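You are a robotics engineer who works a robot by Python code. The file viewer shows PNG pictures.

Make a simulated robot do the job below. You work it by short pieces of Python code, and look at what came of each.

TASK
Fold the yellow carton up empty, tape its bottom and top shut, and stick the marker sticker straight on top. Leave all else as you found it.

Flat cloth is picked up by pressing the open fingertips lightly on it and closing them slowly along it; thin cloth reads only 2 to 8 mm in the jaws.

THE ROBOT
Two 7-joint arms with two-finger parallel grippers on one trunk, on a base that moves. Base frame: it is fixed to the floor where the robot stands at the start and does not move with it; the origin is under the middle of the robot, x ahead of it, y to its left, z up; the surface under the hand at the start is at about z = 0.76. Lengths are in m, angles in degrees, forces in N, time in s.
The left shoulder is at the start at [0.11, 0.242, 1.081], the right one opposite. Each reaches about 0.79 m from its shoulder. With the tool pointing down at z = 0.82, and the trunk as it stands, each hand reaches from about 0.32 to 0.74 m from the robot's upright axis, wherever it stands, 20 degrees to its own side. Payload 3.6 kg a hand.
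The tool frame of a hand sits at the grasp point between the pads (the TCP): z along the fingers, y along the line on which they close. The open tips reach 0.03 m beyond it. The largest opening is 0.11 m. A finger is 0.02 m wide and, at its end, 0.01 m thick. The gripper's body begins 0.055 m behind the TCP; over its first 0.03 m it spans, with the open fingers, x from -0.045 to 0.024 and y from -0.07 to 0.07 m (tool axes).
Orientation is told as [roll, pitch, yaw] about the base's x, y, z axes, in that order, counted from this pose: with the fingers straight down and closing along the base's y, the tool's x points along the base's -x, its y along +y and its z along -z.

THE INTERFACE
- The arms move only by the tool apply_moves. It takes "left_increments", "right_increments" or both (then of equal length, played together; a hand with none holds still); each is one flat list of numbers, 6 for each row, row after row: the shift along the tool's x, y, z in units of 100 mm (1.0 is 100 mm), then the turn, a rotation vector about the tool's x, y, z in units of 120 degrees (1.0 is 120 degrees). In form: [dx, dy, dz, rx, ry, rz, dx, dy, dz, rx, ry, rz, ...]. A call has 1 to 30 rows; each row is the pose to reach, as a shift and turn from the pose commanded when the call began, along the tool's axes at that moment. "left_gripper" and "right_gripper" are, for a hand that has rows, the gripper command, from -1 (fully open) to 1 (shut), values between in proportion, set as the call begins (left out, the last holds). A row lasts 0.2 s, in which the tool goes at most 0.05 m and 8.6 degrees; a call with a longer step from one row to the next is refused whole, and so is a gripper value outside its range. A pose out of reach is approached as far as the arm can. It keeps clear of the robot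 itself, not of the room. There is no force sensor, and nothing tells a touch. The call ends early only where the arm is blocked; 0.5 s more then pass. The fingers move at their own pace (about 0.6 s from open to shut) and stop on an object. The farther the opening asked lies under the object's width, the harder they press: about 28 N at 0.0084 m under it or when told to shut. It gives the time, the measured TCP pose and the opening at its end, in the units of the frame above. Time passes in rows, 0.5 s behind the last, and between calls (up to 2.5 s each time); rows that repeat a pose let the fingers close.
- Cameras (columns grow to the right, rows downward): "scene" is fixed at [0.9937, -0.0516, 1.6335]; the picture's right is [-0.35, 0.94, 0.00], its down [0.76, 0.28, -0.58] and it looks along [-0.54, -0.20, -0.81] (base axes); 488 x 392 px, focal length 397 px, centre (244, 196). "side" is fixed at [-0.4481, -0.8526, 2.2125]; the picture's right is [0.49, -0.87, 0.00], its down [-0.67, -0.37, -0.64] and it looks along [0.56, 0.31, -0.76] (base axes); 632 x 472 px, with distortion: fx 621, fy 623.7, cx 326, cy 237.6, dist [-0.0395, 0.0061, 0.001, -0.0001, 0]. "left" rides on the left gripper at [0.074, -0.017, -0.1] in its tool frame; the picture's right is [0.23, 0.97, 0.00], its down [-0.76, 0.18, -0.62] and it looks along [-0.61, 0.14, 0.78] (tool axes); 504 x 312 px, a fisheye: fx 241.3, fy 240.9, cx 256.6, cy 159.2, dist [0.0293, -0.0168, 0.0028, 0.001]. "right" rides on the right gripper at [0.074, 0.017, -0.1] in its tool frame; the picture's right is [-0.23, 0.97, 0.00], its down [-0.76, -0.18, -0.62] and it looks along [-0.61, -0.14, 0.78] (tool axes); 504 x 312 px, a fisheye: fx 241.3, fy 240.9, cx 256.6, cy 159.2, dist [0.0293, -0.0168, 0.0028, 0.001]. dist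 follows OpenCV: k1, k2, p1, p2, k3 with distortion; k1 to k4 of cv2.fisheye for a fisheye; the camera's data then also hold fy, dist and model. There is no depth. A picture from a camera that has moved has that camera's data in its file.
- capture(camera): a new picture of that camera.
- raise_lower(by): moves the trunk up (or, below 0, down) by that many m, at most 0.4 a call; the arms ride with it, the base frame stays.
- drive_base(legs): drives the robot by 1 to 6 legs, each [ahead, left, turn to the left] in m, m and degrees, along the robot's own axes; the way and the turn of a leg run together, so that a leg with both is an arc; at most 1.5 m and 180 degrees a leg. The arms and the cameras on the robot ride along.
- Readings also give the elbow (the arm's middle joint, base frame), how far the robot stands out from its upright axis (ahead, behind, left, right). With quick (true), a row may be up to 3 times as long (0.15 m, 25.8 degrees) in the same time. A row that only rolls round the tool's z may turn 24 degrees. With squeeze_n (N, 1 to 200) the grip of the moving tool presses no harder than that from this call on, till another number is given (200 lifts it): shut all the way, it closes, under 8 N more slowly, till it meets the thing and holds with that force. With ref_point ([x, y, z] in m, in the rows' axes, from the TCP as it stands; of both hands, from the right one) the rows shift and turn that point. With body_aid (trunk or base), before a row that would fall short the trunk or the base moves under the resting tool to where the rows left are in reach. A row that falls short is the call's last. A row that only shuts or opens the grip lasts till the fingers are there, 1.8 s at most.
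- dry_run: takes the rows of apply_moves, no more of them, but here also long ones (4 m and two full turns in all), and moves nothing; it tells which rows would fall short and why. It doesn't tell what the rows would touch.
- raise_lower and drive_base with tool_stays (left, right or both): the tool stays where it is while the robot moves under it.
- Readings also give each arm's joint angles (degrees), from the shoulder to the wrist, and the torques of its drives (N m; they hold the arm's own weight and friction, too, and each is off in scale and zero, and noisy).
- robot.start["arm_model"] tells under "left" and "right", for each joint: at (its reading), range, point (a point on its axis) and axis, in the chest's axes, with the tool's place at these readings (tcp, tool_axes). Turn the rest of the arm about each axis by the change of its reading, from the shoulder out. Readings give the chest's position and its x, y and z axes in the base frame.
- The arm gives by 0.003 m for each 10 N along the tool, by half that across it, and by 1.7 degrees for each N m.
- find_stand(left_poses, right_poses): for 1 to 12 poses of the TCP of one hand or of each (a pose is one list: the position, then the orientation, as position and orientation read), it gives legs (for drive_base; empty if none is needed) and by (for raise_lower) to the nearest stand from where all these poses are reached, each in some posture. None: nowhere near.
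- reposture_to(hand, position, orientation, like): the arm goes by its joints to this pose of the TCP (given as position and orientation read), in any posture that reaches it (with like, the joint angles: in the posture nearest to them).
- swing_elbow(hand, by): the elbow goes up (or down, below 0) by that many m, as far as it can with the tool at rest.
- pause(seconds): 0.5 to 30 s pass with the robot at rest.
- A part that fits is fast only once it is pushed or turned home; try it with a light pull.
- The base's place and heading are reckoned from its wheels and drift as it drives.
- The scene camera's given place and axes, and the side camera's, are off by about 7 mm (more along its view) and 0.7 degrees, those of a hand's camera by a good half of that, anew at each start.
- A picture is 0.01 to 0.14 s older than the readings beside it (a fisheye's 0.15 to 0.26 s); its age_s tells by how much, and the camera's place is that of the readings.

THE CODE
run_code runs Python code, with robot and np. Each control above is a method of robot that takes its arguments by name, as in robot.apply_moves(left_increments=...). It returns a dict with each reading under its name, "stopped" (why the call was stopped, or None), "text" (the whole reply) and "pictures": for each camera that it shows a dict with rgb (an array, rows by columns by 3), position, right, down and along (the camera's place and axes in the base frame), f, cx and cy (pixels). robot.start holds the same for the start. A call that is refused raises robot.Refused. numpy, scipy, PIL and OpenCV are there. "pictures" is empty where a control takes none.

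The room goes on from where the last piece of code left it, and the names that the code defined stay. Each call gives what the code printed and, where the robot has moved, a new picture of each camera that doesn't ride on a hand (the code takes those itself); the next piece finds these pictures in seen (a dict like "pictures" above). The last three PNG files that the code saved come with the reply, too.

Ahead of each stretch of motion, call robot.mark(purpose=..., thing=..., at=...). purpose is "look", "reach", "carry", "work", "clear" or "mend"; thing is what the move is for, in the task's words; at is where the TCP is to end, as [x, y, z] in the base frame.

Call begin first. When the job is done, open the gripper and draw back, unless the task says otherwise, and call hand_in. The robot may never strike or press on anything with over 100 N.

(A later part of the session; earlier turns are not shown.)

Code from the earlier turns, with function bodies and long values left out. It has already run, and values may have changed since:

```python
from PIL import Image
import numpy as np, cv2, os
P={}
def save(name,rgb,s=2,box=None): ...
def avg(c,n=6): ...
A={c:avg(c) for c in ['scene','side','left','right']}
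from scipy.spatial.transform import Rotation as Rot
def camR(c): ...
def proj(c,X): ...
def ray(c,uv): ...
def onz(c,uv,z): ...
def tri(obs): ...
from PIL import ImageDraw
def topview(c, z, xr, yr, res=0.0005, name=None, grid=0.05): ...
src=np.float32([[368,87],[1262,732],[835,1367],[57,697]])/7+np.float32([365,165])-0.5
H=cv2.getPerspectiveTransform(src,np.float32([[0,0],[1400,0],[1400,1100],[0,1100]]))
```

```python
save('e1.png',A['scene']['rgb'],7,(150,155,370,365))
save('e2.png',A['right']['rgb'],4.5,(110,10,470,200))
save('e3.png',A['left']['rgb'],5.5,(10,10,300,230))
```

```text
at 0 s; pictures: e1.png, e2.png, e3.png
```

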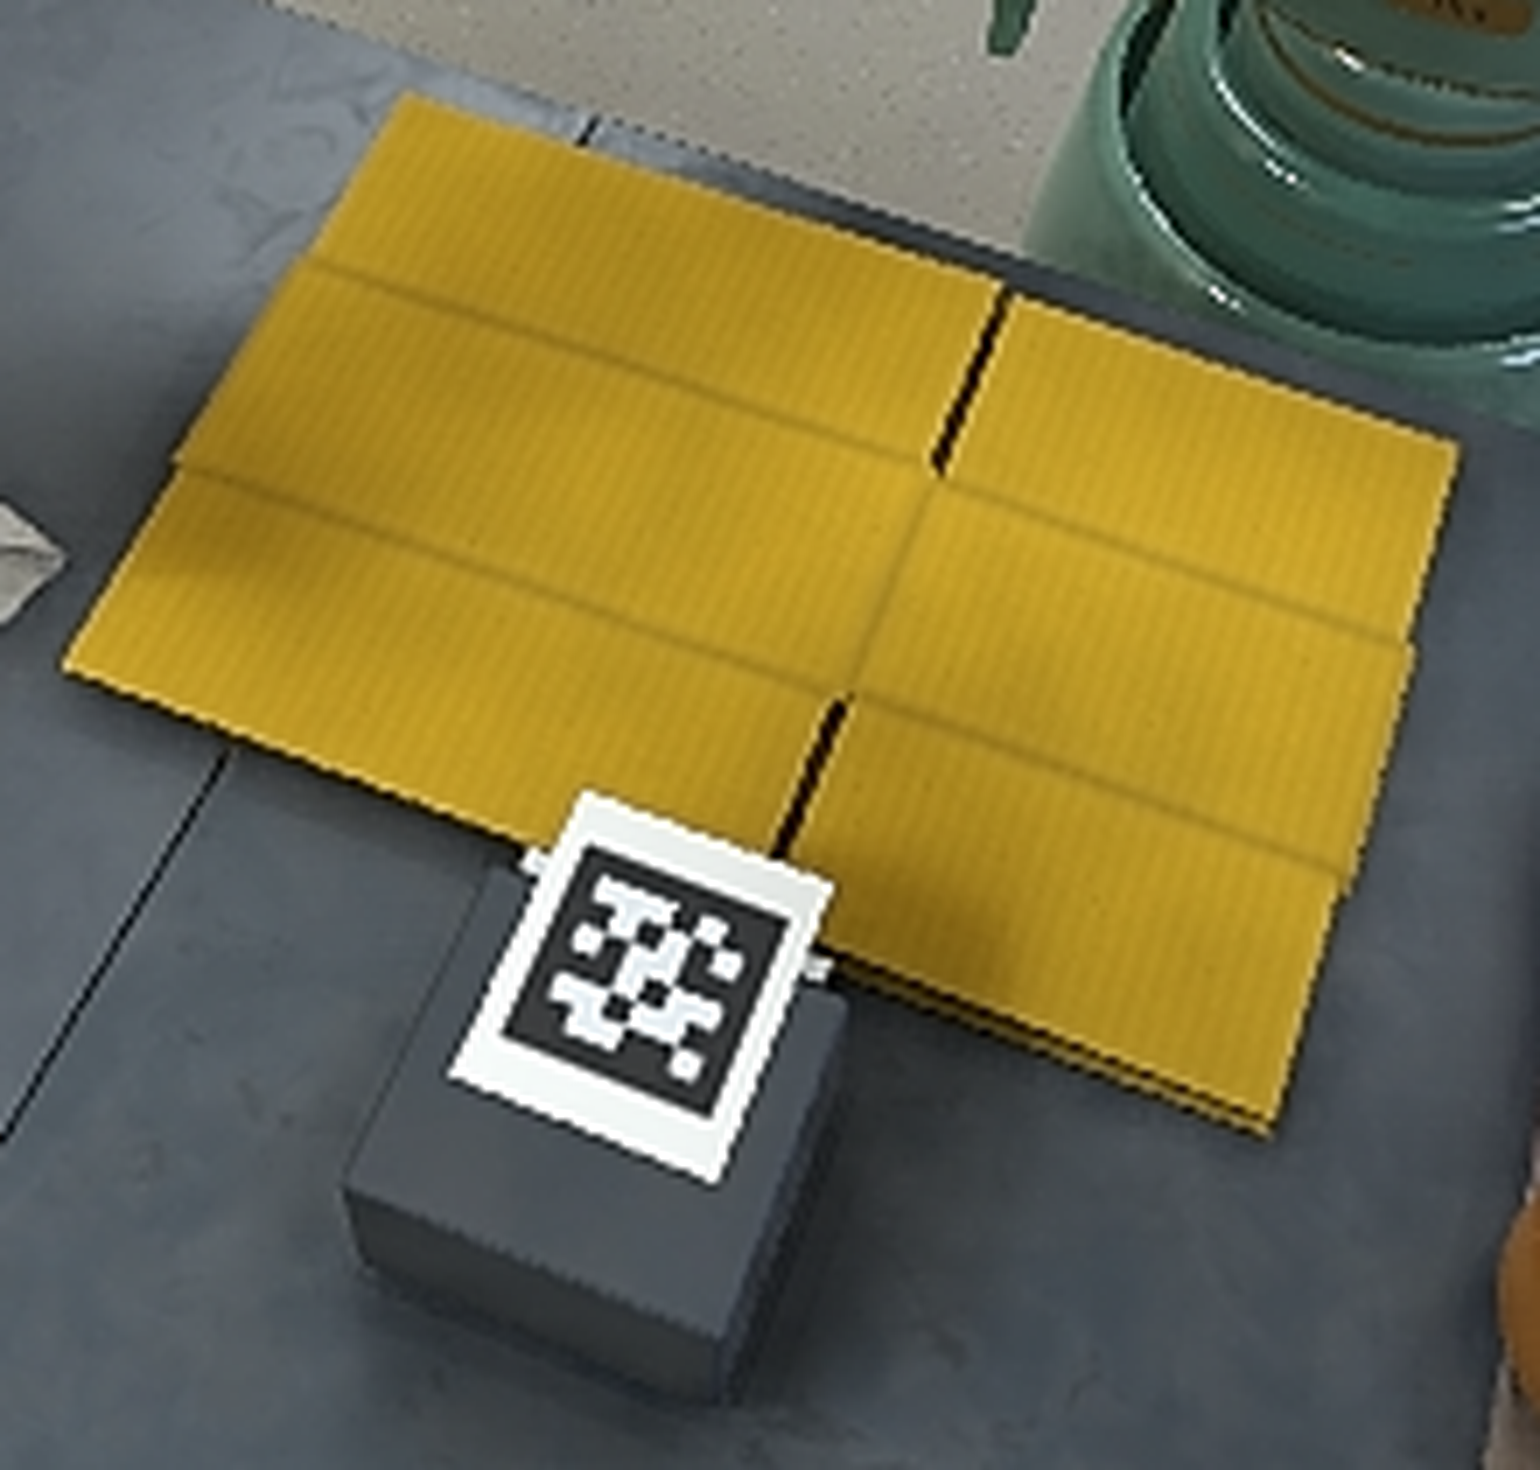

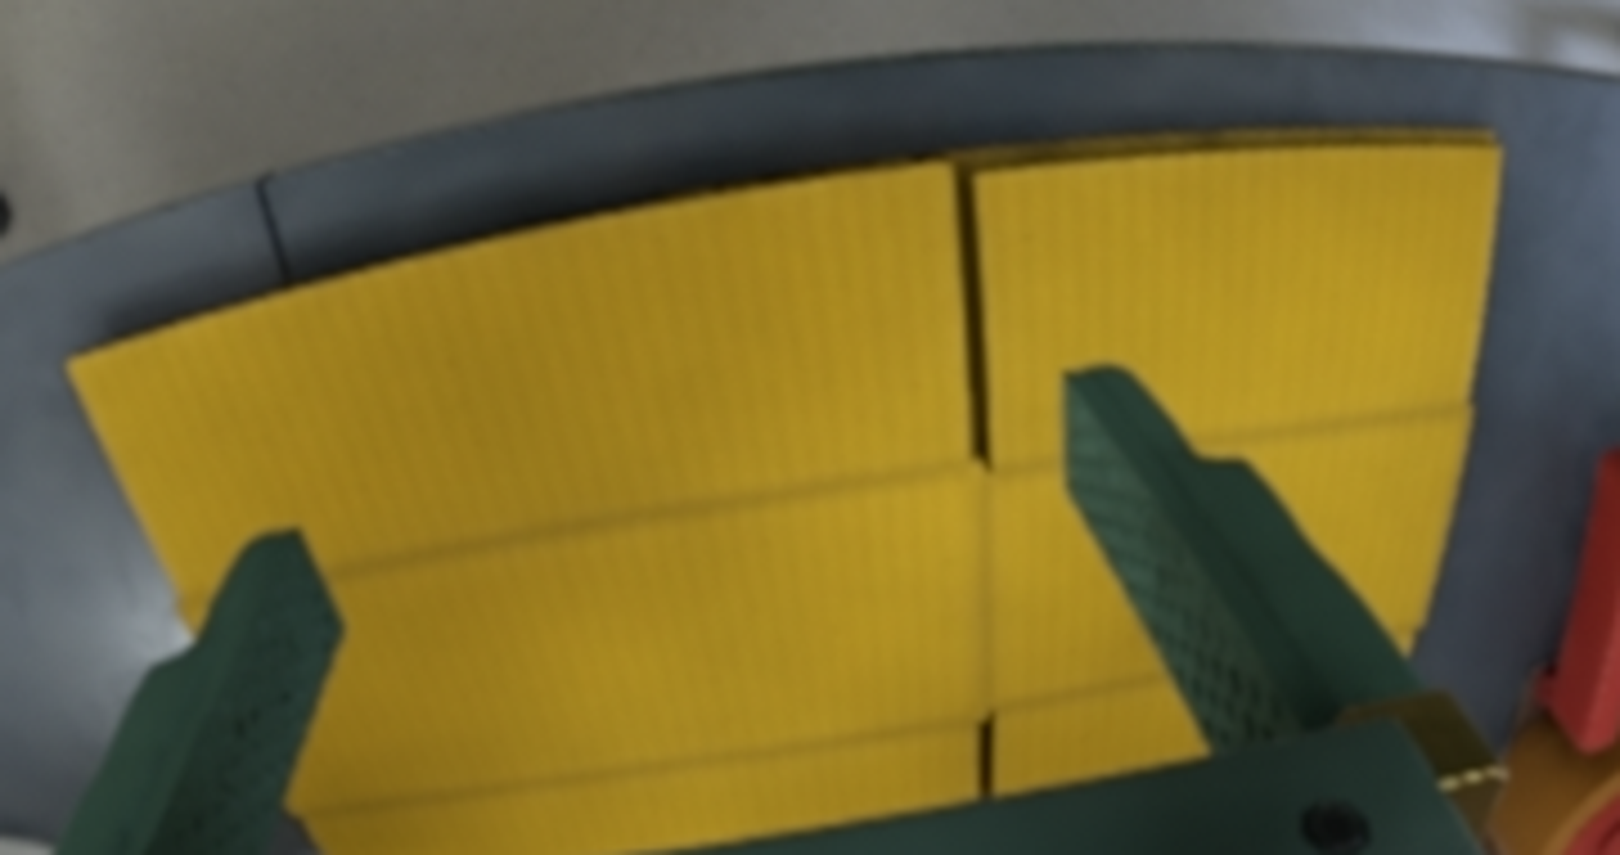

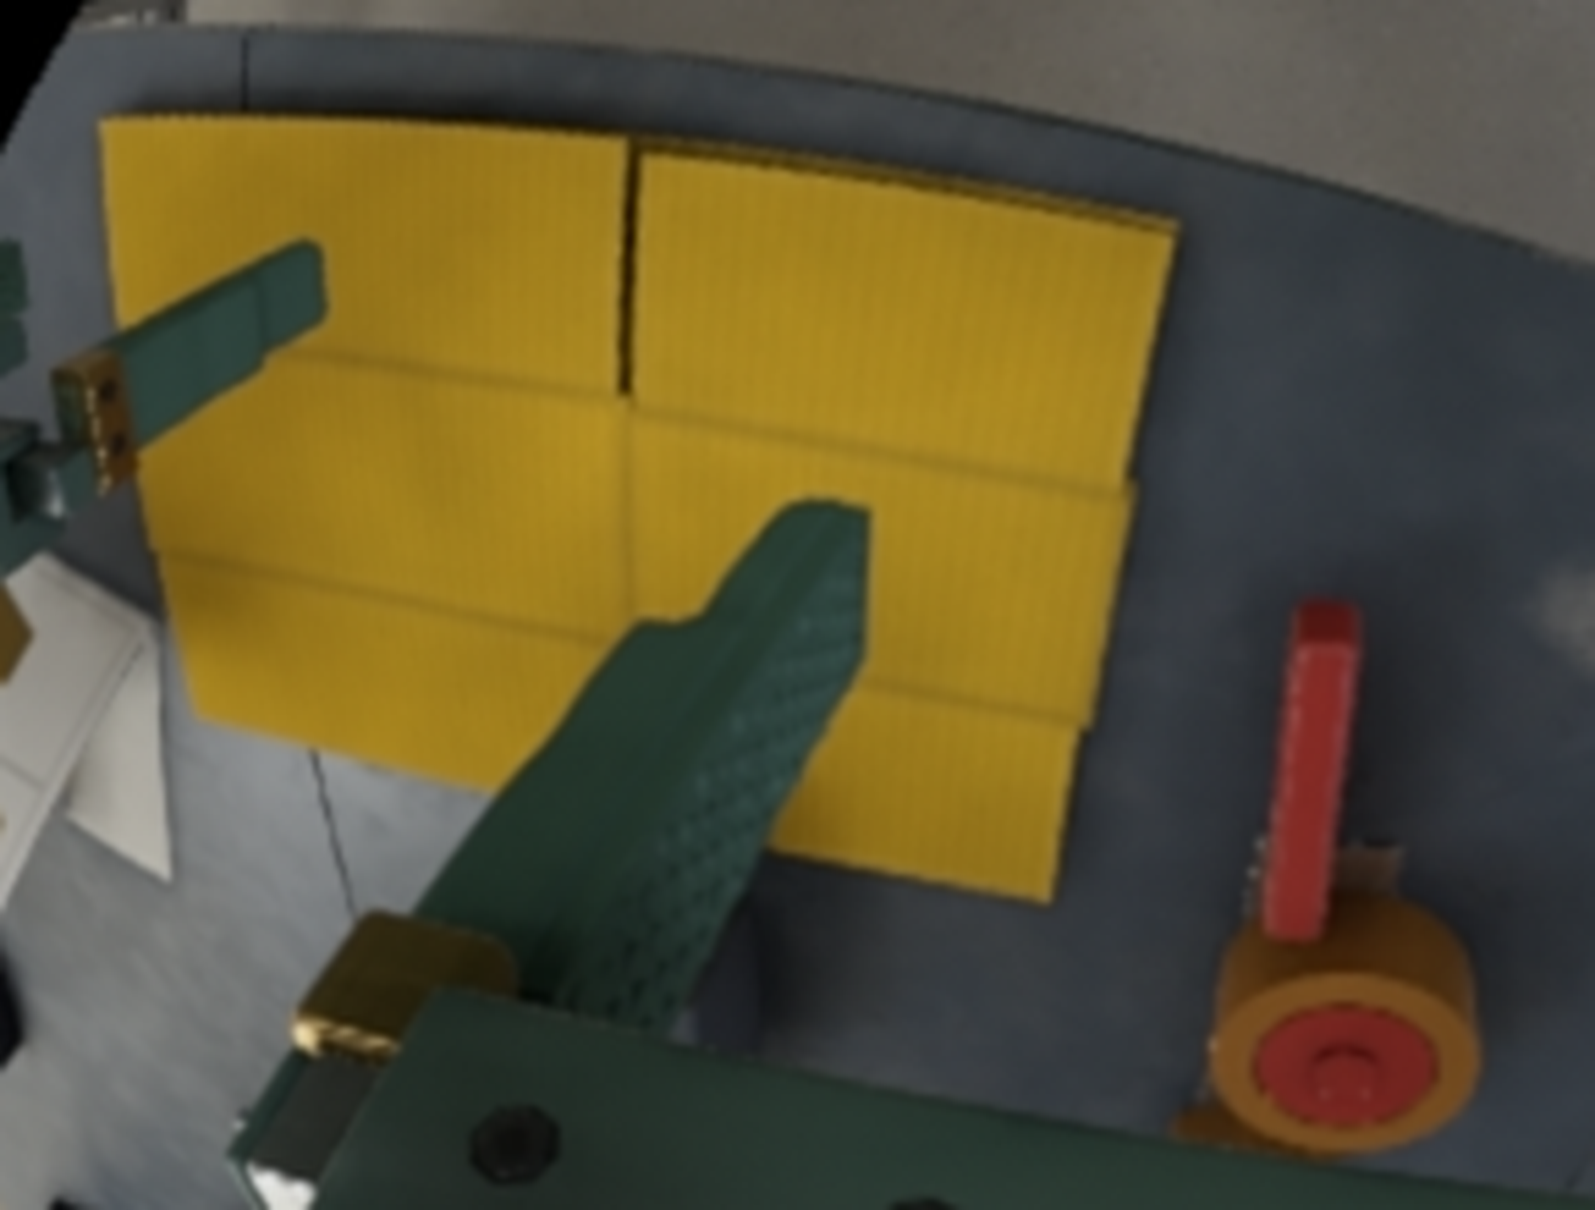

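```python
def Rof(o): # tool axes as columns in base
    R0=np.diag([-1.,1,-1])
    return Rot.from_euler('xyz',o,degrees=True).as_matrix()@R0
def oof(R):
    return Rot.from_matrix(R@np.diag([-1.,1,-1])).as_euler('xyz',degrees=True)
S=robot.start
def tips(S,h):
    p=np.array(S[h+'_position']); R=Rof(S[h+'_orientation']); w=S[h+'_width']
    return [p+R@np.array([0,s*(w/2+0.005),0.03]) for s in (-1,1)]
def zoom(name,c,box,s,pts=None,lines=None):
    im=Image.fromarray(np.asarray(c['rgb']).astype(np.uint8)).crop(box)
    im=im.resize((int(im.width*s),int(im.height*s)),Image.LANCZOS); d=ImageDraw.Draw(im)
    if pts is not None and len(pts):
        for u in proj(c,pts):
            x,y=(u-np.array(box[:2]))*s; d.line([x-6,y,x+6,y],fill=(255,0,0)); d.line([x,y-6,x,y+6],fill=(255,0,0))
    if lines is not None:
        for a,b in lines:
            uv=(proj(c,np.linspace(a,b,12))-np.array(box[:2]))*s
            d.line([tuple(u) for u in uv],fill=(255,0,255))
    if name: im.save(name)
    return im
T=tips(S,'left')+tips(S,'right')
zoom('z1.png',A['side'],(160,170,390,350),7,T)
zoom('z2.png',A['scene'],(220,70,488,190),6,T)
zoom('z3.png',A['right'],(0,0,504,312),3,T)
```

```text
at 0 s; pictures: z1.png, z2.png, z3.png
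```

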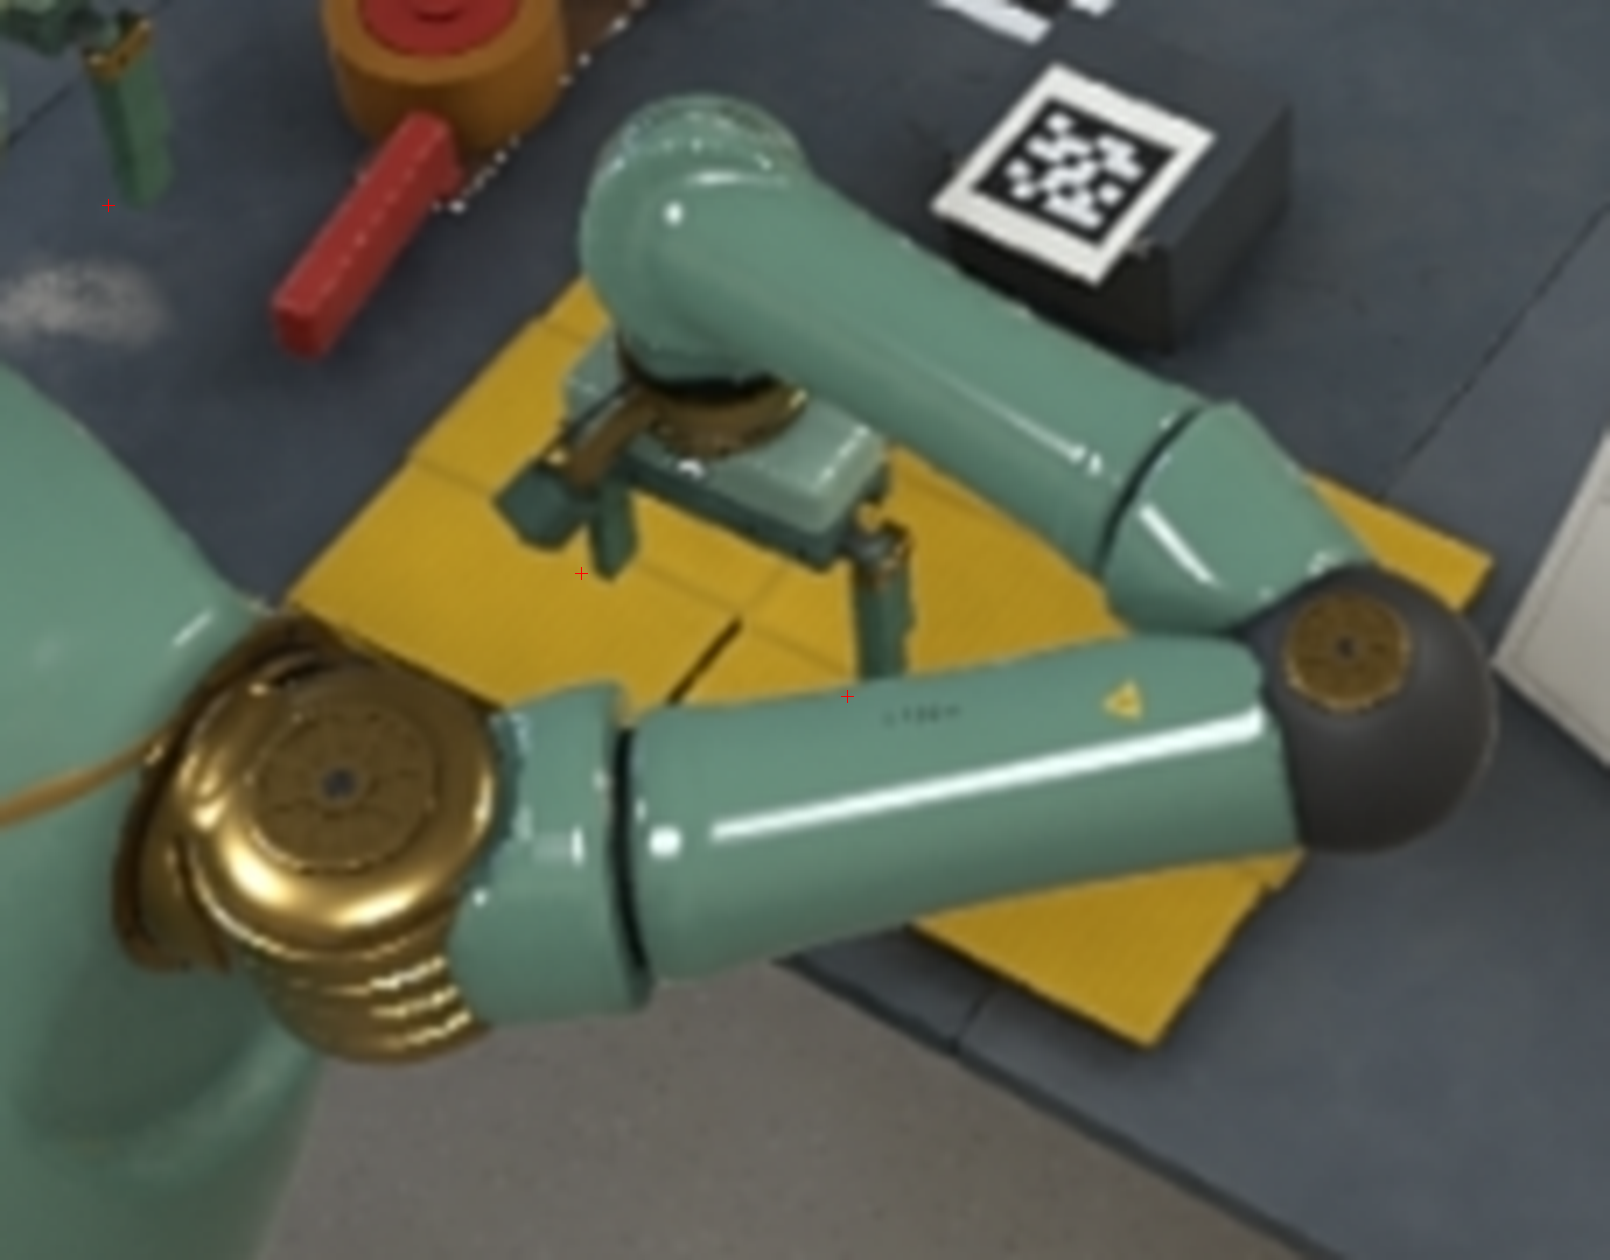

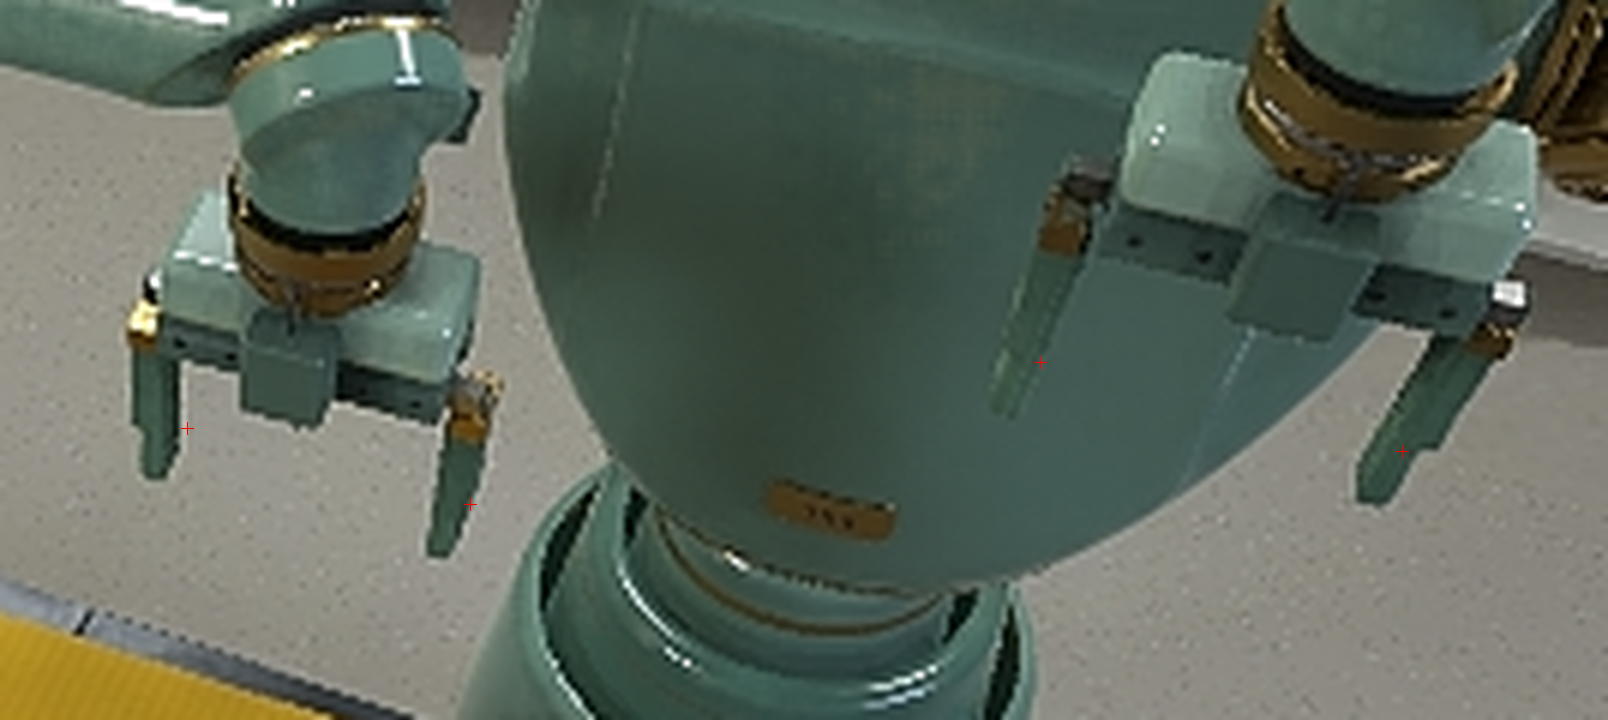

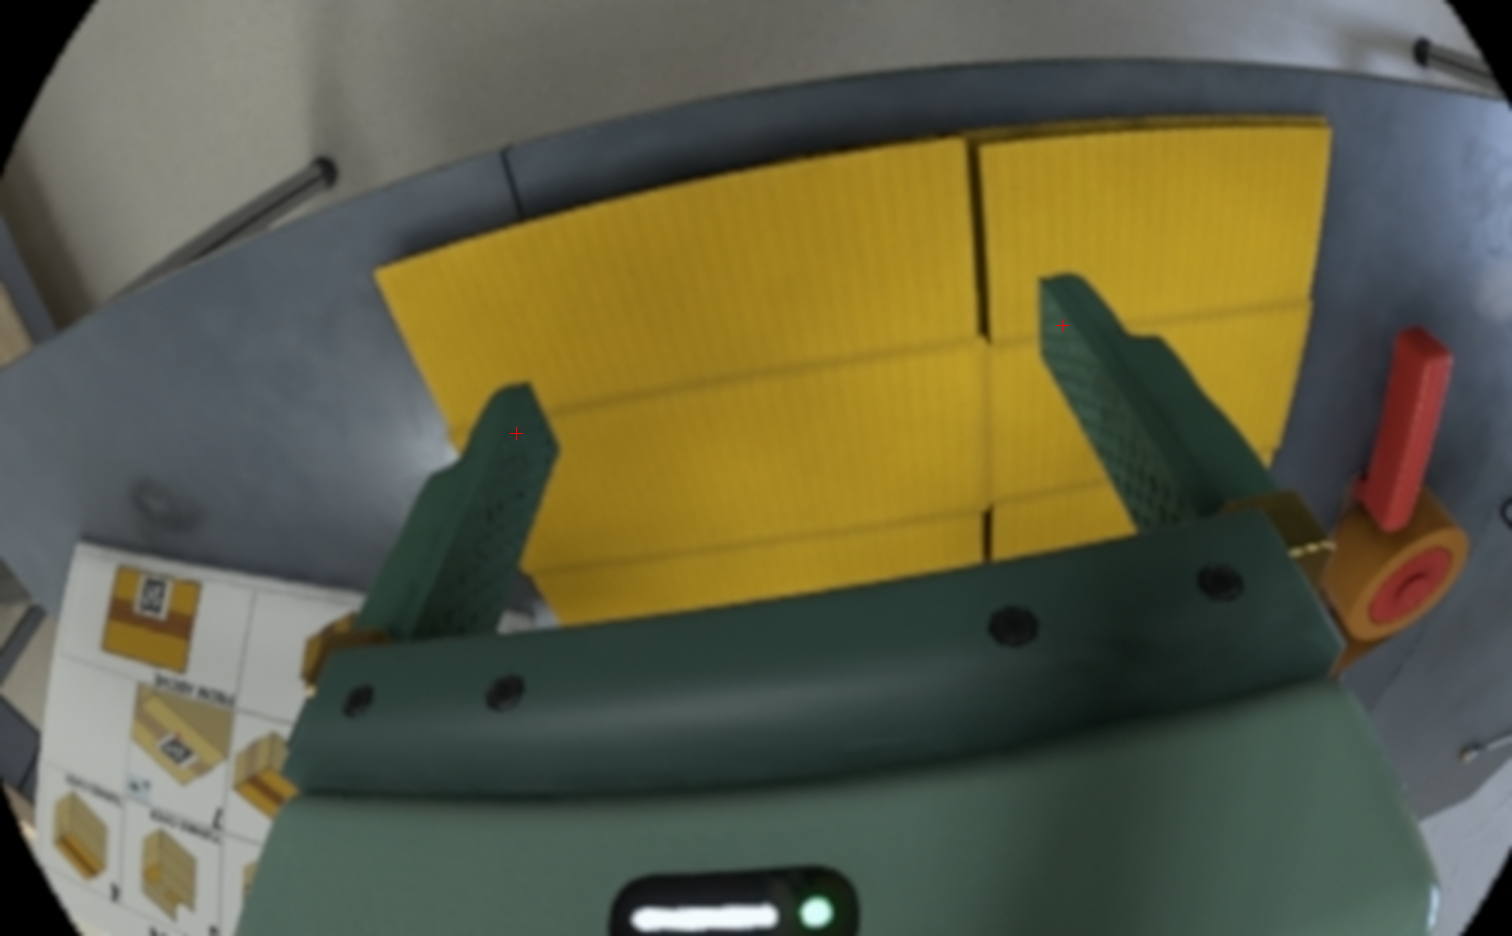

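```python
from scipy.optimize import least_squares
def px(box,s,u,v): return np.array([box[0]+u/s,box[1]+v/s])
e1=lambda u,v:px((150,155),7,u,v); e2=lambda u,v:px((110,10),4.5,u,v); e3=lambda u,v:px((10,10),5.5,u,v)
z1=lambda u,v:px((160,170),7,u,v); z2=lambda u,v:px((220,70),6,u,v); z3=lambda u,v:px((0,0),3,u,v)
def view(c,h=None,S=None):
    d={k:v for k,v in c.items()}; return d
A['scene']['name']='scene';A['side']['name']='side';A['left']['name']='left';A['right']['name']='right'
sc,sd,lc,rc=A['scene'],A['side'],A['left'],A['right']
OBS={
'Bnr':[(sc,e1(405,92)),(rc,e2(66,363)),(lc,e3(100,120)),(sd,z1(1155,1047))],
'Bns':[(sc,e1(1003,288)),(rc,e2(953,162)),(lc,e3(628,138))],
'Anl':[(sc,e1(1460,445)),(rc,e2(1503,148)),(lc,e3(1177,235)),(sd,z1(288,600))],
'h2n':[(sc,e1(940,475)),(rc,e2(983,465)),(lc,e3(625,398)),(sd,z1(738,620))],
'h2f':[(sc,e1(845,697)),(rc,e2(988,713))],
'h1n':[(sc,e1(1413,648)),(rc,e2(1473,403)),(lc,e3(1136,483)),(sd,z1(410,460))],
'h1f':[(sc,e1(1350,890)),(rc,e2(1418,632)),(lc,e3(1091,727)),(sd,z1(538,318))],
'h3n':[(sc,e1(300,262)),(rc,e2(178,603)),(sd,z1(1278,890))],
'h3f':[(sc,e1(172,462)),(rc,e2(287,805)),(lc,e3(150,548))],
'Bfr':[(sc,e1(62,665)),(lc,e3(197,717)),(sd,z1(1493,560))],
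'Afl':[(sc,e1(1277,1117)),(lc,e3(1052,903))],
'seam':[(sc,e1(595,118)),(rc,e2(264,180)),(lc,e3(245,34)),(sd,z1(960,1040))],
'Snr':[(sc,e1(585,790)),(sd,z1(1095,285))],
'Snl':[(sc,e1(833,885)),(sd,z1(930,207))],
'Sfl':[(sc,e1(718,1185)),(sd,z1(1058,63))],
'Sfr':[(sc,e1(447,1073)),(sd,z1(1215,135))],
}
def tp(S,h,x,y,z): return np.array(S[h+'_position'])+Rof(S[h+'_orientation'])@np.array([x,y,z])
KN=[(rc,z3(529,383),tp(S,'right',.01,-.055,.03)),(rc,z3(559,448),tp(S,'right',-.01,-.055,.03)),
(rc,z3(1040,280),tp(S,'right',.01,.055,.03)),(rc,z3(1041,355),tp(S,'right',-.01,.055,.03)),
(lc,e3(870,512),tp(S,'left',.01,-.055,.03)),(lc,e3(866,660),tp(S,'left',-.01,-.055,.03)),
(lc,np.array([858,346])/2.5,tp(S,'left',.01,.055,.03)),(lc,np.array([832,402])/2.5,tp(S,'left',-.01,.055,.03)),
(sc,z2(155,478),tp(S,'right',-.01,-.059,.03)),(sc,z2(438,557),tp(S,'right',-.01,.059,.03)),
(sc,z2(1003,417),tp(S,'left',-.01,-.059,.03)),(sc,z2(1372,503),tp(S,'left',-.01,.059,.03)),
(sd,z1(140,208),tp(S,'left',.01,-.062,.03)),(sd,z1(608,580),tp(S,'right',.01,.055,.03))]
CN=['scene','side','left','right']
CORR={n:np.zeros(6) for n in CN}
def fix(c,d=None):
    d=CORR[c['name']] if d is None else d
    R=camR(c); o=dict(c); o['position']=c['position']+d[:3]@R
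    R2=Rot.from_rotvec(d[3:]).as_matrix().T@R
    o['right'],o['down'],o['along']=R2; return o
def bundle(OBS,KN,verbose=True):
    names=list(OBS); X0=np.array([tri([(fix(c),u) for c,u in OBS[n]])[0] for n in names])
    def res(v):
        D={n:v[6*i:6*i+6] for i,n in enumerate(CN)}; X=v[24:].reshape(-1,3); r=[]
        for n,x in zip(names,X):
            for c,u in OBS[n]: r+=list((proj(fix(c,D[c['name']]),x)[0]-u)/0.5)
        for c,u,x in KN: r+=list((proj(fix(c,D[c['name']]),x)[0]-u)/0.7)
        for n in CN:
            k=1 if n in('scene','side') else 0.55
            r+=list(D[n][:3]/(np.array([.007,.007,.012])*k))+list(D[n][3:]/(np.radians(.7)*k))
        return np.array(r)
    s=least_squares(res,np.r_[np.concatenate([CORR[n] for n in CN]),X0.ravel()],loss='soft_l1',x_scale=0.01)
    for i,n in enumerate(CN): CORR[n]=s.x[6*i:6*i+6]; 
    X=dict(zip(names,s.x[24:].reshape(-1,3)))
    if verbose:
        for n in CN: print(n,np.round(CORR[n][:3]*1000,1),np.round(np.degrees(CORR[n][3:]),2))
        for n in names: print(n,np.round(X[n],4),[np.round(proj(fix(c),X[n])[0]-u,1).tolist() for c,u in OBS[n]])
        print([np.round(proj(fix(c),x)[0]-u,1).tolist() for c,u,x in KN])
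    return X
X=bundle(OBS,KN)
```

```text
scene [ 5.5 -3.5  0.2] [ 0.53  0.29 -0.03]
side [-3.6  1.8 -7.5] [-0.16 -0.33  0.15]
left [ 2.1 -6.1  5.3] [ 0.36 -0.31  0.05]
right [-1.1  1.7 -2.7] [-0.36 -0.01 -0.34]
Bnr [ 0.3429 -0.3904  0.7701] [[-0.4, 0.3], [0.1, -0.5], [-0.7, 0.3], [-0.2, -0.1]]
Bns [ 0.3508 -0.135   0.7691] [[0.2, -0.1], [-0.1, 0.0], [0.1, 0.1]]
Anl [0.36   0.0446 0.7655] [[0.2, 0.3], [-0.1, 0.1], [-0.3, -0.4], [-0.3, -0.2]]
h2n [ 0.4413 -0.1349  0.7707] [[-0.4, -0.5], [0.2, -0.1], [0.3, 0.2], [0.5, 0.1]]
h2f [ 0.5405 -0.1379  0.7698] [[0.2, 0.0], [-0.1, 0.0]]
h1n [0.4487 0.0451 0.7635] [[0.3, 0.0], [-0.2, -0.3], [-0.4, 1.0], [-0.4, 0.2]]
h1f [0.5474 0.0421 0.7632] [[-0.1, 0.0], [0.2, 0.0], [0.1, -0.2], [0.4, -0.1]]
h3n [ 0.4338 -0.3963  0.7681] [[-0.5, -0.0], [0.0, -0.3], [-0.1, -0.5]]
h3f [ 0.5331 -0.4015  0.7674] [[-0.1, -0.0], [0.0, 0.5], [0.3, -0.9]]
Bfr [ 0.6243 -0.3984  0.7715] [[0.1, 0.0], [-0.0, 0.0], [0.1, 0.0]]
Afl [0.6343 0.0356 0.7691] [[-0.1, -0.0], [0.1, 0.0]]
seam [ 0.3157 -0.3163  0.7542] [[0.4, 0.2], [-0.2, 0.5], [0.0, -0.2], [-0.4, 0.2]]
Snr [ 0.6321 -0.1989  0.8313] [[0.0, -0.0], [0.0, 0.0]]
Snl [ 0.6361 -0.1148  0.8332] [[0.3, -0.0], [0.4, 0.0]]
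Sfl [ 0.7371 -0.118   0.8356] [[-0.2, 0.0], [-0.4, -0.0]]
Sfr [ 0.7331 -0.2034  0.8353] [[0.2, -0.0], [0.3, -0.0]]
[[-0.5, -1.2], [0.8, 0.9], [-0.3, -0.6], [0.2, 2.3], [0.2, -0.7], [0.1, 0.7], [0.5, -0.6], [-1.1, 0.7], [0.1, -0.1], [-0.6, -0.6], [0.8, -0.1], [-1.2, 0.5], [-0.6, 0.5], [1.0, 0.0]]
at 0 s; pictures: none, as the robot has not moved
```

```python
g2=lambda u,v:px((320,240),8,u,v); g1=lambda u,v:px((175,120),8,u,v)
def T3(name,obs):
    X,e=tri([(fix(c),u) for c,u in obs]); print(name,np.round(X,4),[x.tolist() for x in e]); return X
T3('hub',[(sc,g2(617,778)),(sd,g1(382,392)),(lc,e3(1345,1080))])
T3('roller',[(sc,g2(350,1150)),(sd,g1(630,273))])
T3('blade',[(sc,g2(460,1135)),(sd,g1(572,277))])
T3('hend_r',[(sc,g2(482,132)),(sd,g1(235,770)),(lc,e3(1297,645))])
T3('hend_l',[(sc,g2(547,137)),(sd,g1(192,750)),(lc,e3(1358,645))])
T3('hfr_r',[(sc,g2(470,545)),(sd,g1(392,540)),(lc,e3(1270,938))])
T3('hfr_l',[(sc,g2(540,545)),(sd,g1(350,530)),(lc,e3(1320,940))])
T3('hend_r_bot',[(sd,g1(240,812)),(lc,e3(1300,603))])
im1=topview(fix(sc),0.815,(0.45,0.82),(0.05,0.27),0.0004,None,0.02)
im2=topview(fix(sd),0.815,(0.45,0.82),(0.05,0.27),0.0004,None,0.02)
im3=topview(fix(lc),0.815,(0.45,0.82),(0.05,0.27),0.0004,None,0.02)
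def hcat(ims,name):
    W=sum(i.width for i in ims); Hh=max(i.height for i in ims); o=Image.new('RGB',(W,Hh)); x=0
    for i in ims: o.paste(i,(x,0)); x+=i.width
    o.save(name)
hcat([im1,im2,im3],'g.png')
topview(fix(sd),0.757,(0.2,1.1),(-0.95,0.75),0.0011,'top2.png',0.05)
save('side.png',sd['rgb'],2.5)
```

```text
hub [0.6547 0.1642 0.8189] [[-0.0, -0.3], [0.4, -0.3], [0.5, -0.4]]
roller [0.764  0.1174 0.8153] [[0.3, -0.0], [0.1, 0.0]]
blade [0.7518 0.1404 0.8133] [[-0.6, 0.1], [-0.4, -0.1]]
hend_r [0.4724 0.1072 0.8002] [[-0.2, 0.0], [0.2, -0.7], [0.3, -1.3]]
hend_l [0.4688 0.1255 0.8027] [[0.1, 0.1], [-0.0, -0.1], [-0.2, -0.3]]
hfr_r [0.5994 0.1228 0.8031] [[-0.1, -0.2], [0.3, -0.3], [0.5, -0.4]]
hfr_l [0.5942 0.1402 0.8051] [[-0.1, -0.1], [0.1, -0.3], [0.1, -0.5]]
hend_r_bot [0.4699 0.1069 0.7777] [[0.3, -0.5], [0.3, -1.0]]
at 0 s; pictures: g.png, top2.png, side.png
```

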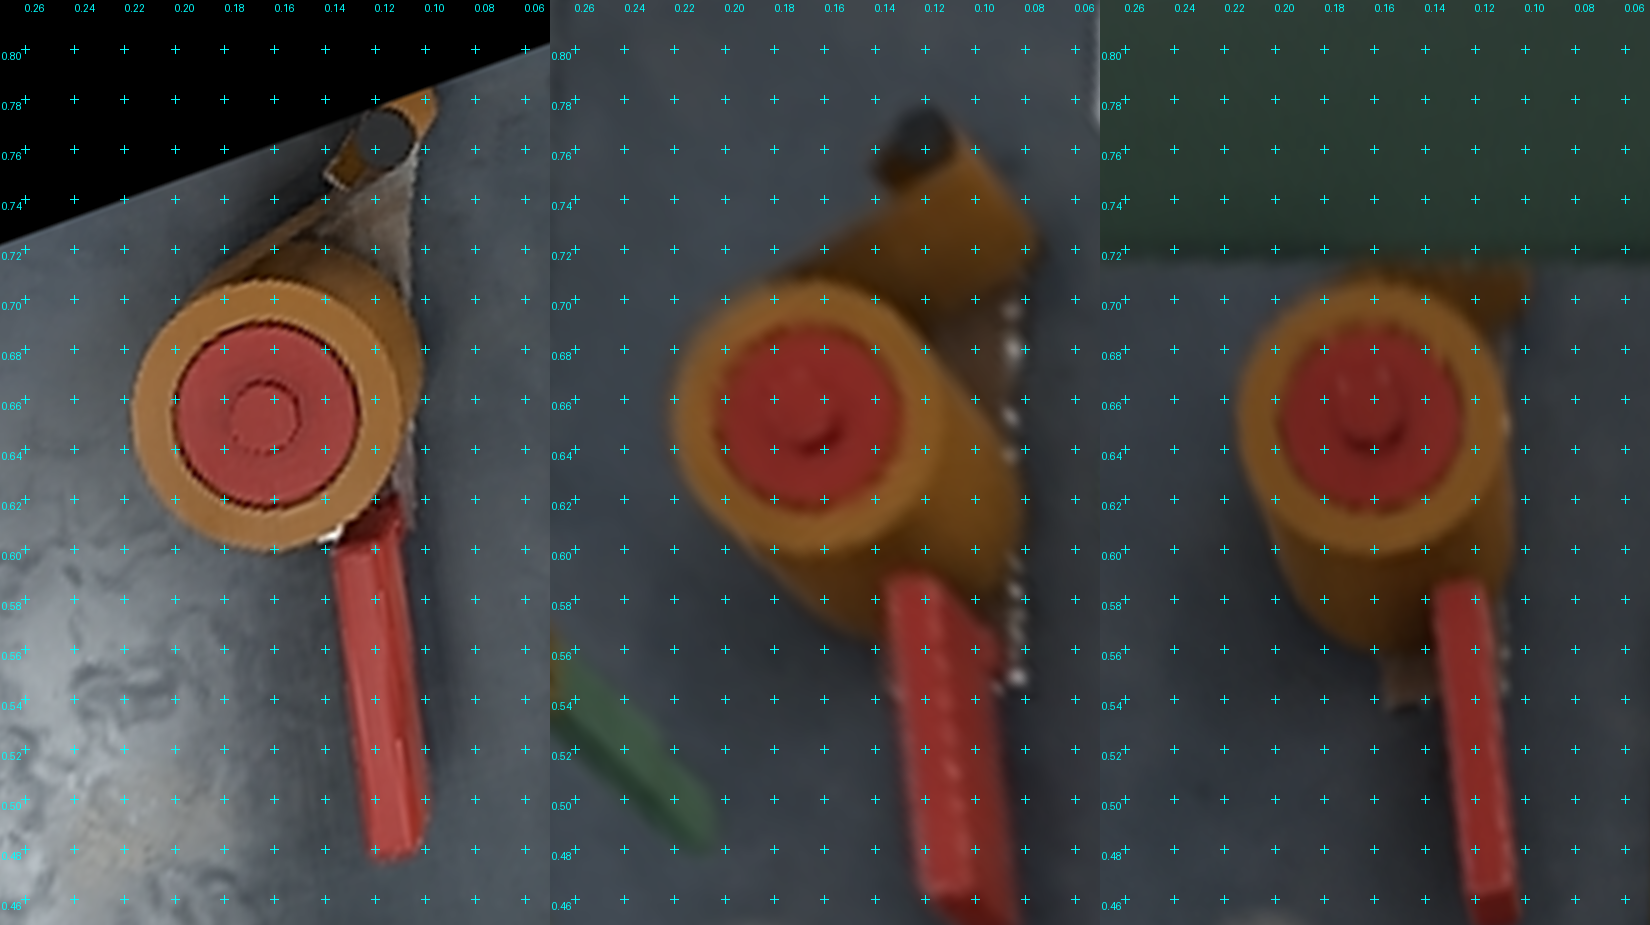

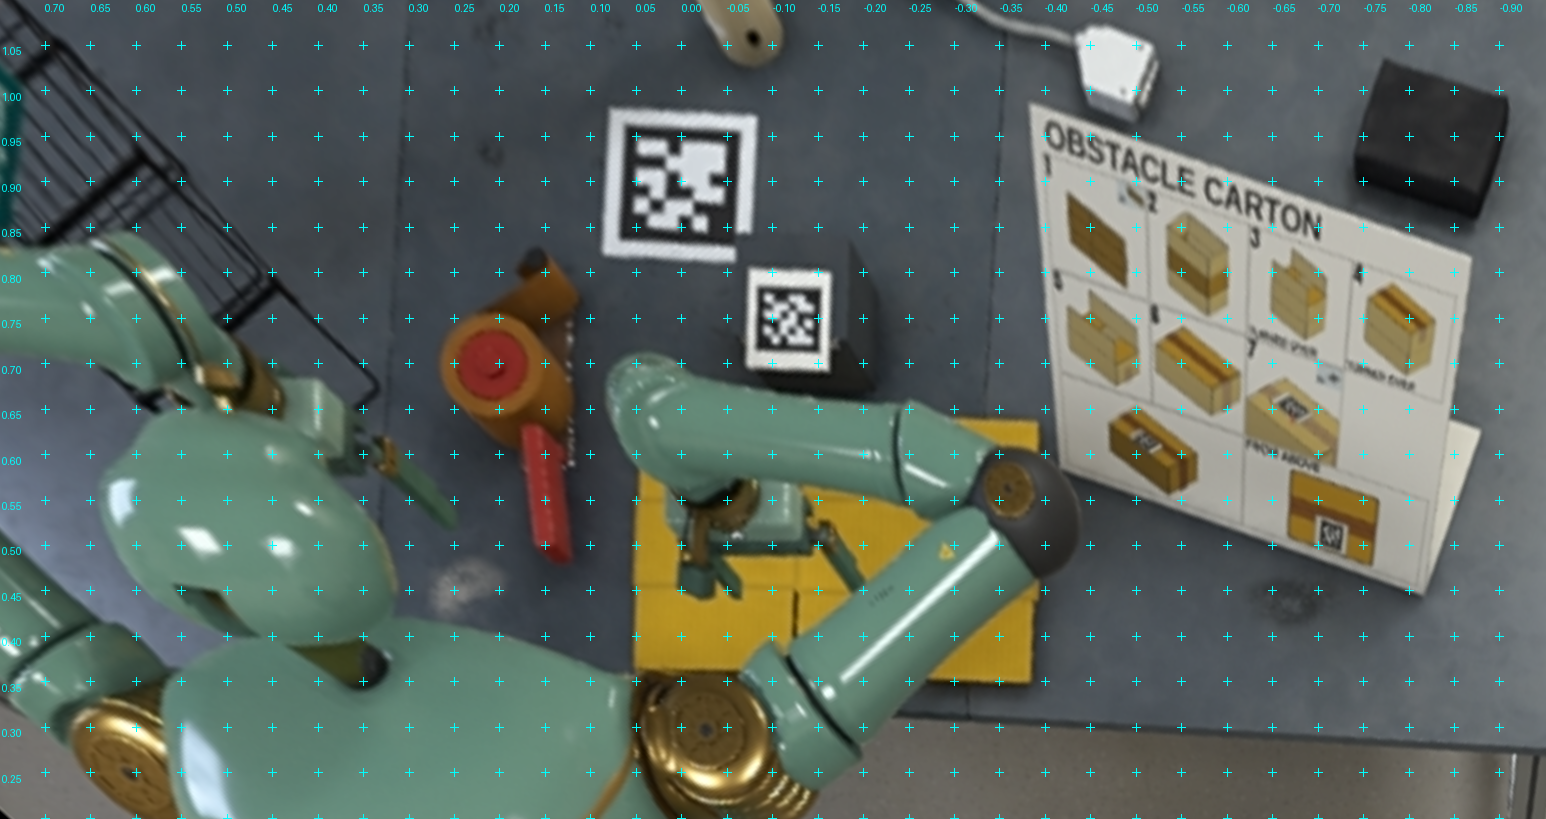

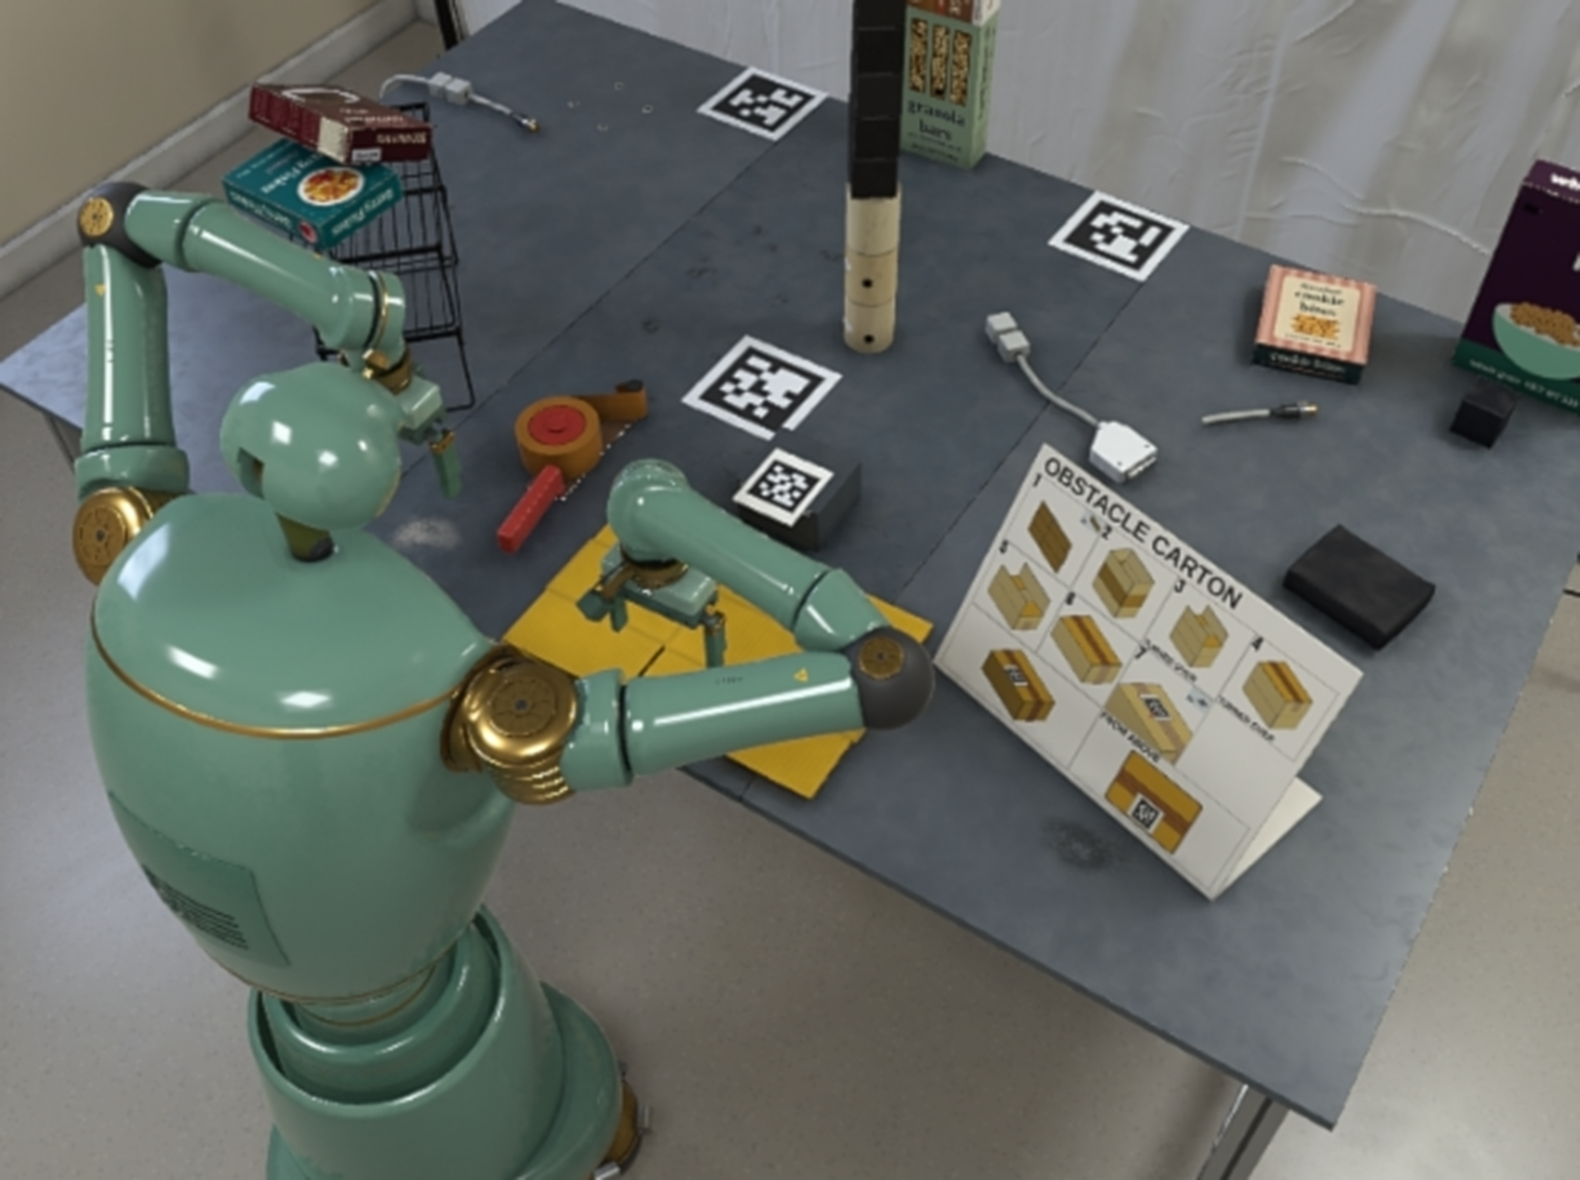

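```python
AM=robot.start['arm_model']
def fk(h,q,chest):
    m=AM[h]; Rr=np.eye(3); t=np.zeros(3); pts=[]
    for a,p,q0,qq in zip(m['axis'],m['point'],m['at'],q):
        a=np.array(a)/np.linalg.norm(a); p=np.array(p)
        pts.append(Rr@p+t)
        Ri=Rot.from_rotvec(a*np.radians(qq-q0)).as_matrix()
        t=t+Rr@(p-Ri@p); Rr=Rr@Ri
    cp,cR=chest
    return cp+cR@(Rr@np.array(m['tcp'])+t), cR@Rr@np.array(m['tool_axes']).T, [cp+cR@p for p in pts]
def chest_of(S,d=(0,0,0)): return (np.array(S['chest position'])+np.array(d),np.array(S['chest axes']).T)
def ik(h,p,R,chest,q0,wq=0.02):
    rg=np.array(AM[h]['range']); q0=np.clip(q0,rg[:,0]+1,rg[:,1]-1)
    def res(q):
        P_,R_,_=fk(h,q,chest)
        return np.r_[(P_-p)*1000,np.degrees(Rot.from_matrix(R_@R.T).as_rotvec())*3,(q-q0)*wq]
    s=least_squares(res,q0,bounds=(rg[:,0],rg[:,1]),max_nfev=60)
    return s.x,np.linalg.norm(s.fun[:3]),np.linalg.norm(s.fun[3:6])/3
def U(v): v=np.array(v,float); return v/np.linalg.norm(v)
def RZX(z,x):
    z=U(z); x=np.array(x,float); x=U(x-z*(x@z)); return np.stack([x,np.cross(z,x),z],1)
def Rax(a,deg): return Rot.from_rotvec(U(a)*np.radians(deg)).as_matrix()
sn=lambda d:np.sin(np.radians(d)); cs=lambda d:np.cos(np.radians(d))
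RD=np.diag([-1.,1,-1])
def chain(h,poses,chest,q,n=5):
    p0,R0,_=fk(h,q,chest)
    for nm,p,R in poses:
        p=np.array(p,float); rv=Rot.from_matrix(R@R0.T).as_rotvec()
        for t in np.linspace(0,1,n+1)[1:]:
            q,e,ea=ik(h,p0+(p-p0)*t,Rot.from_rotvec(rv*t).as_matrix()@R0,chest,q)
        print(h,nm,np.round(q),round(e,1),round(ea,1),'elbow',np.round(fk(h,q,chest)[2][3],2)); p0,R0=p,R
    return q
print(fk('left',S['left_joint angles'],chest_of(S))[:2])
ch=chest_of(S,(-0.13,-0.14,0))
Rf=Rax([0,1,0],-90)@RD
Rg=Rax([0,1,0],-45)@RD
qL=chain('left',[('stop',(0.498,0.065,0.79),RZX([0,-sn(25),-cs(25)],[0,1,0])),
 ('pinch',(0.385,0.03,0.85),Rf),('up',(0.47,0.04,1.02),RD),('gun',(0.565,0.128,0.79),Rg)],ch,np.array(S['left_joint angles']))
qR=chain('right',[('push0',(0.484,-0.36,0.80),Rax([1,0,0],15)@RD),('push1',(0.484,-0.2,0.93),Rax([1,0,0],35)@RD),
 ('pinch',(0.385,-0.23,0.85),Rf),('up',(0.47,-0.22,1.02),RD)],ch,np.array(S['right_joint angles']))
```

```text
(array([0.33611822, 0.0937071 , 1.07383151]), array([[-1.00001904e+00, -7.35060317e-04,  5.93476935e-04],
       [-6.89806811e-04,  1.00000009e+00, -4.42070124e-04],
       [-5.92843186e-04, -4.18123327e-04, -1.00001897e+00]]))
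left stop [ 82.  36. -72.  67. 121. -90. -38.] 0.0 0.0 elbow [0.23 0.26 0.99]
left pinch [ -2.  -6. -12. 127. -20. -25.  23.] 0.0 0.0 elbow [-0.08  0.07  0.78]
left up [ 114.  -23.   79.   39.  -12. -164.   58.] 41.4 12.1 elbow [0.27 0.01 1.14]
left gun [ 44.   5.  -0.  87.  29. -84.  24.] 0.0 0.0 elbow [0.16 0.13 0.82]
right push0 [ 85.  38. -75.  75. 116. -96.  63.] 0.0 0.0 elbow [ 0.23 -0.55  1.  ]
right push1 [ 93.  26. -69.  76. 127. -91.  74.] 0.0 0.0 elbow [ 0.27 -0.5   1.03]
right pinch [  59.   31.  -92.  120.  -10. -111.  128.] 0.0 0.0 elbow [ 0.18 -0.52  0.88]
right up [ 107.   12.  -68.   68.  142. -146.  113.] 0.0 0.0 elbow [ 0.29 -0.42  1.11]
at 0 s; pictures: none, as the robot has not moved
```

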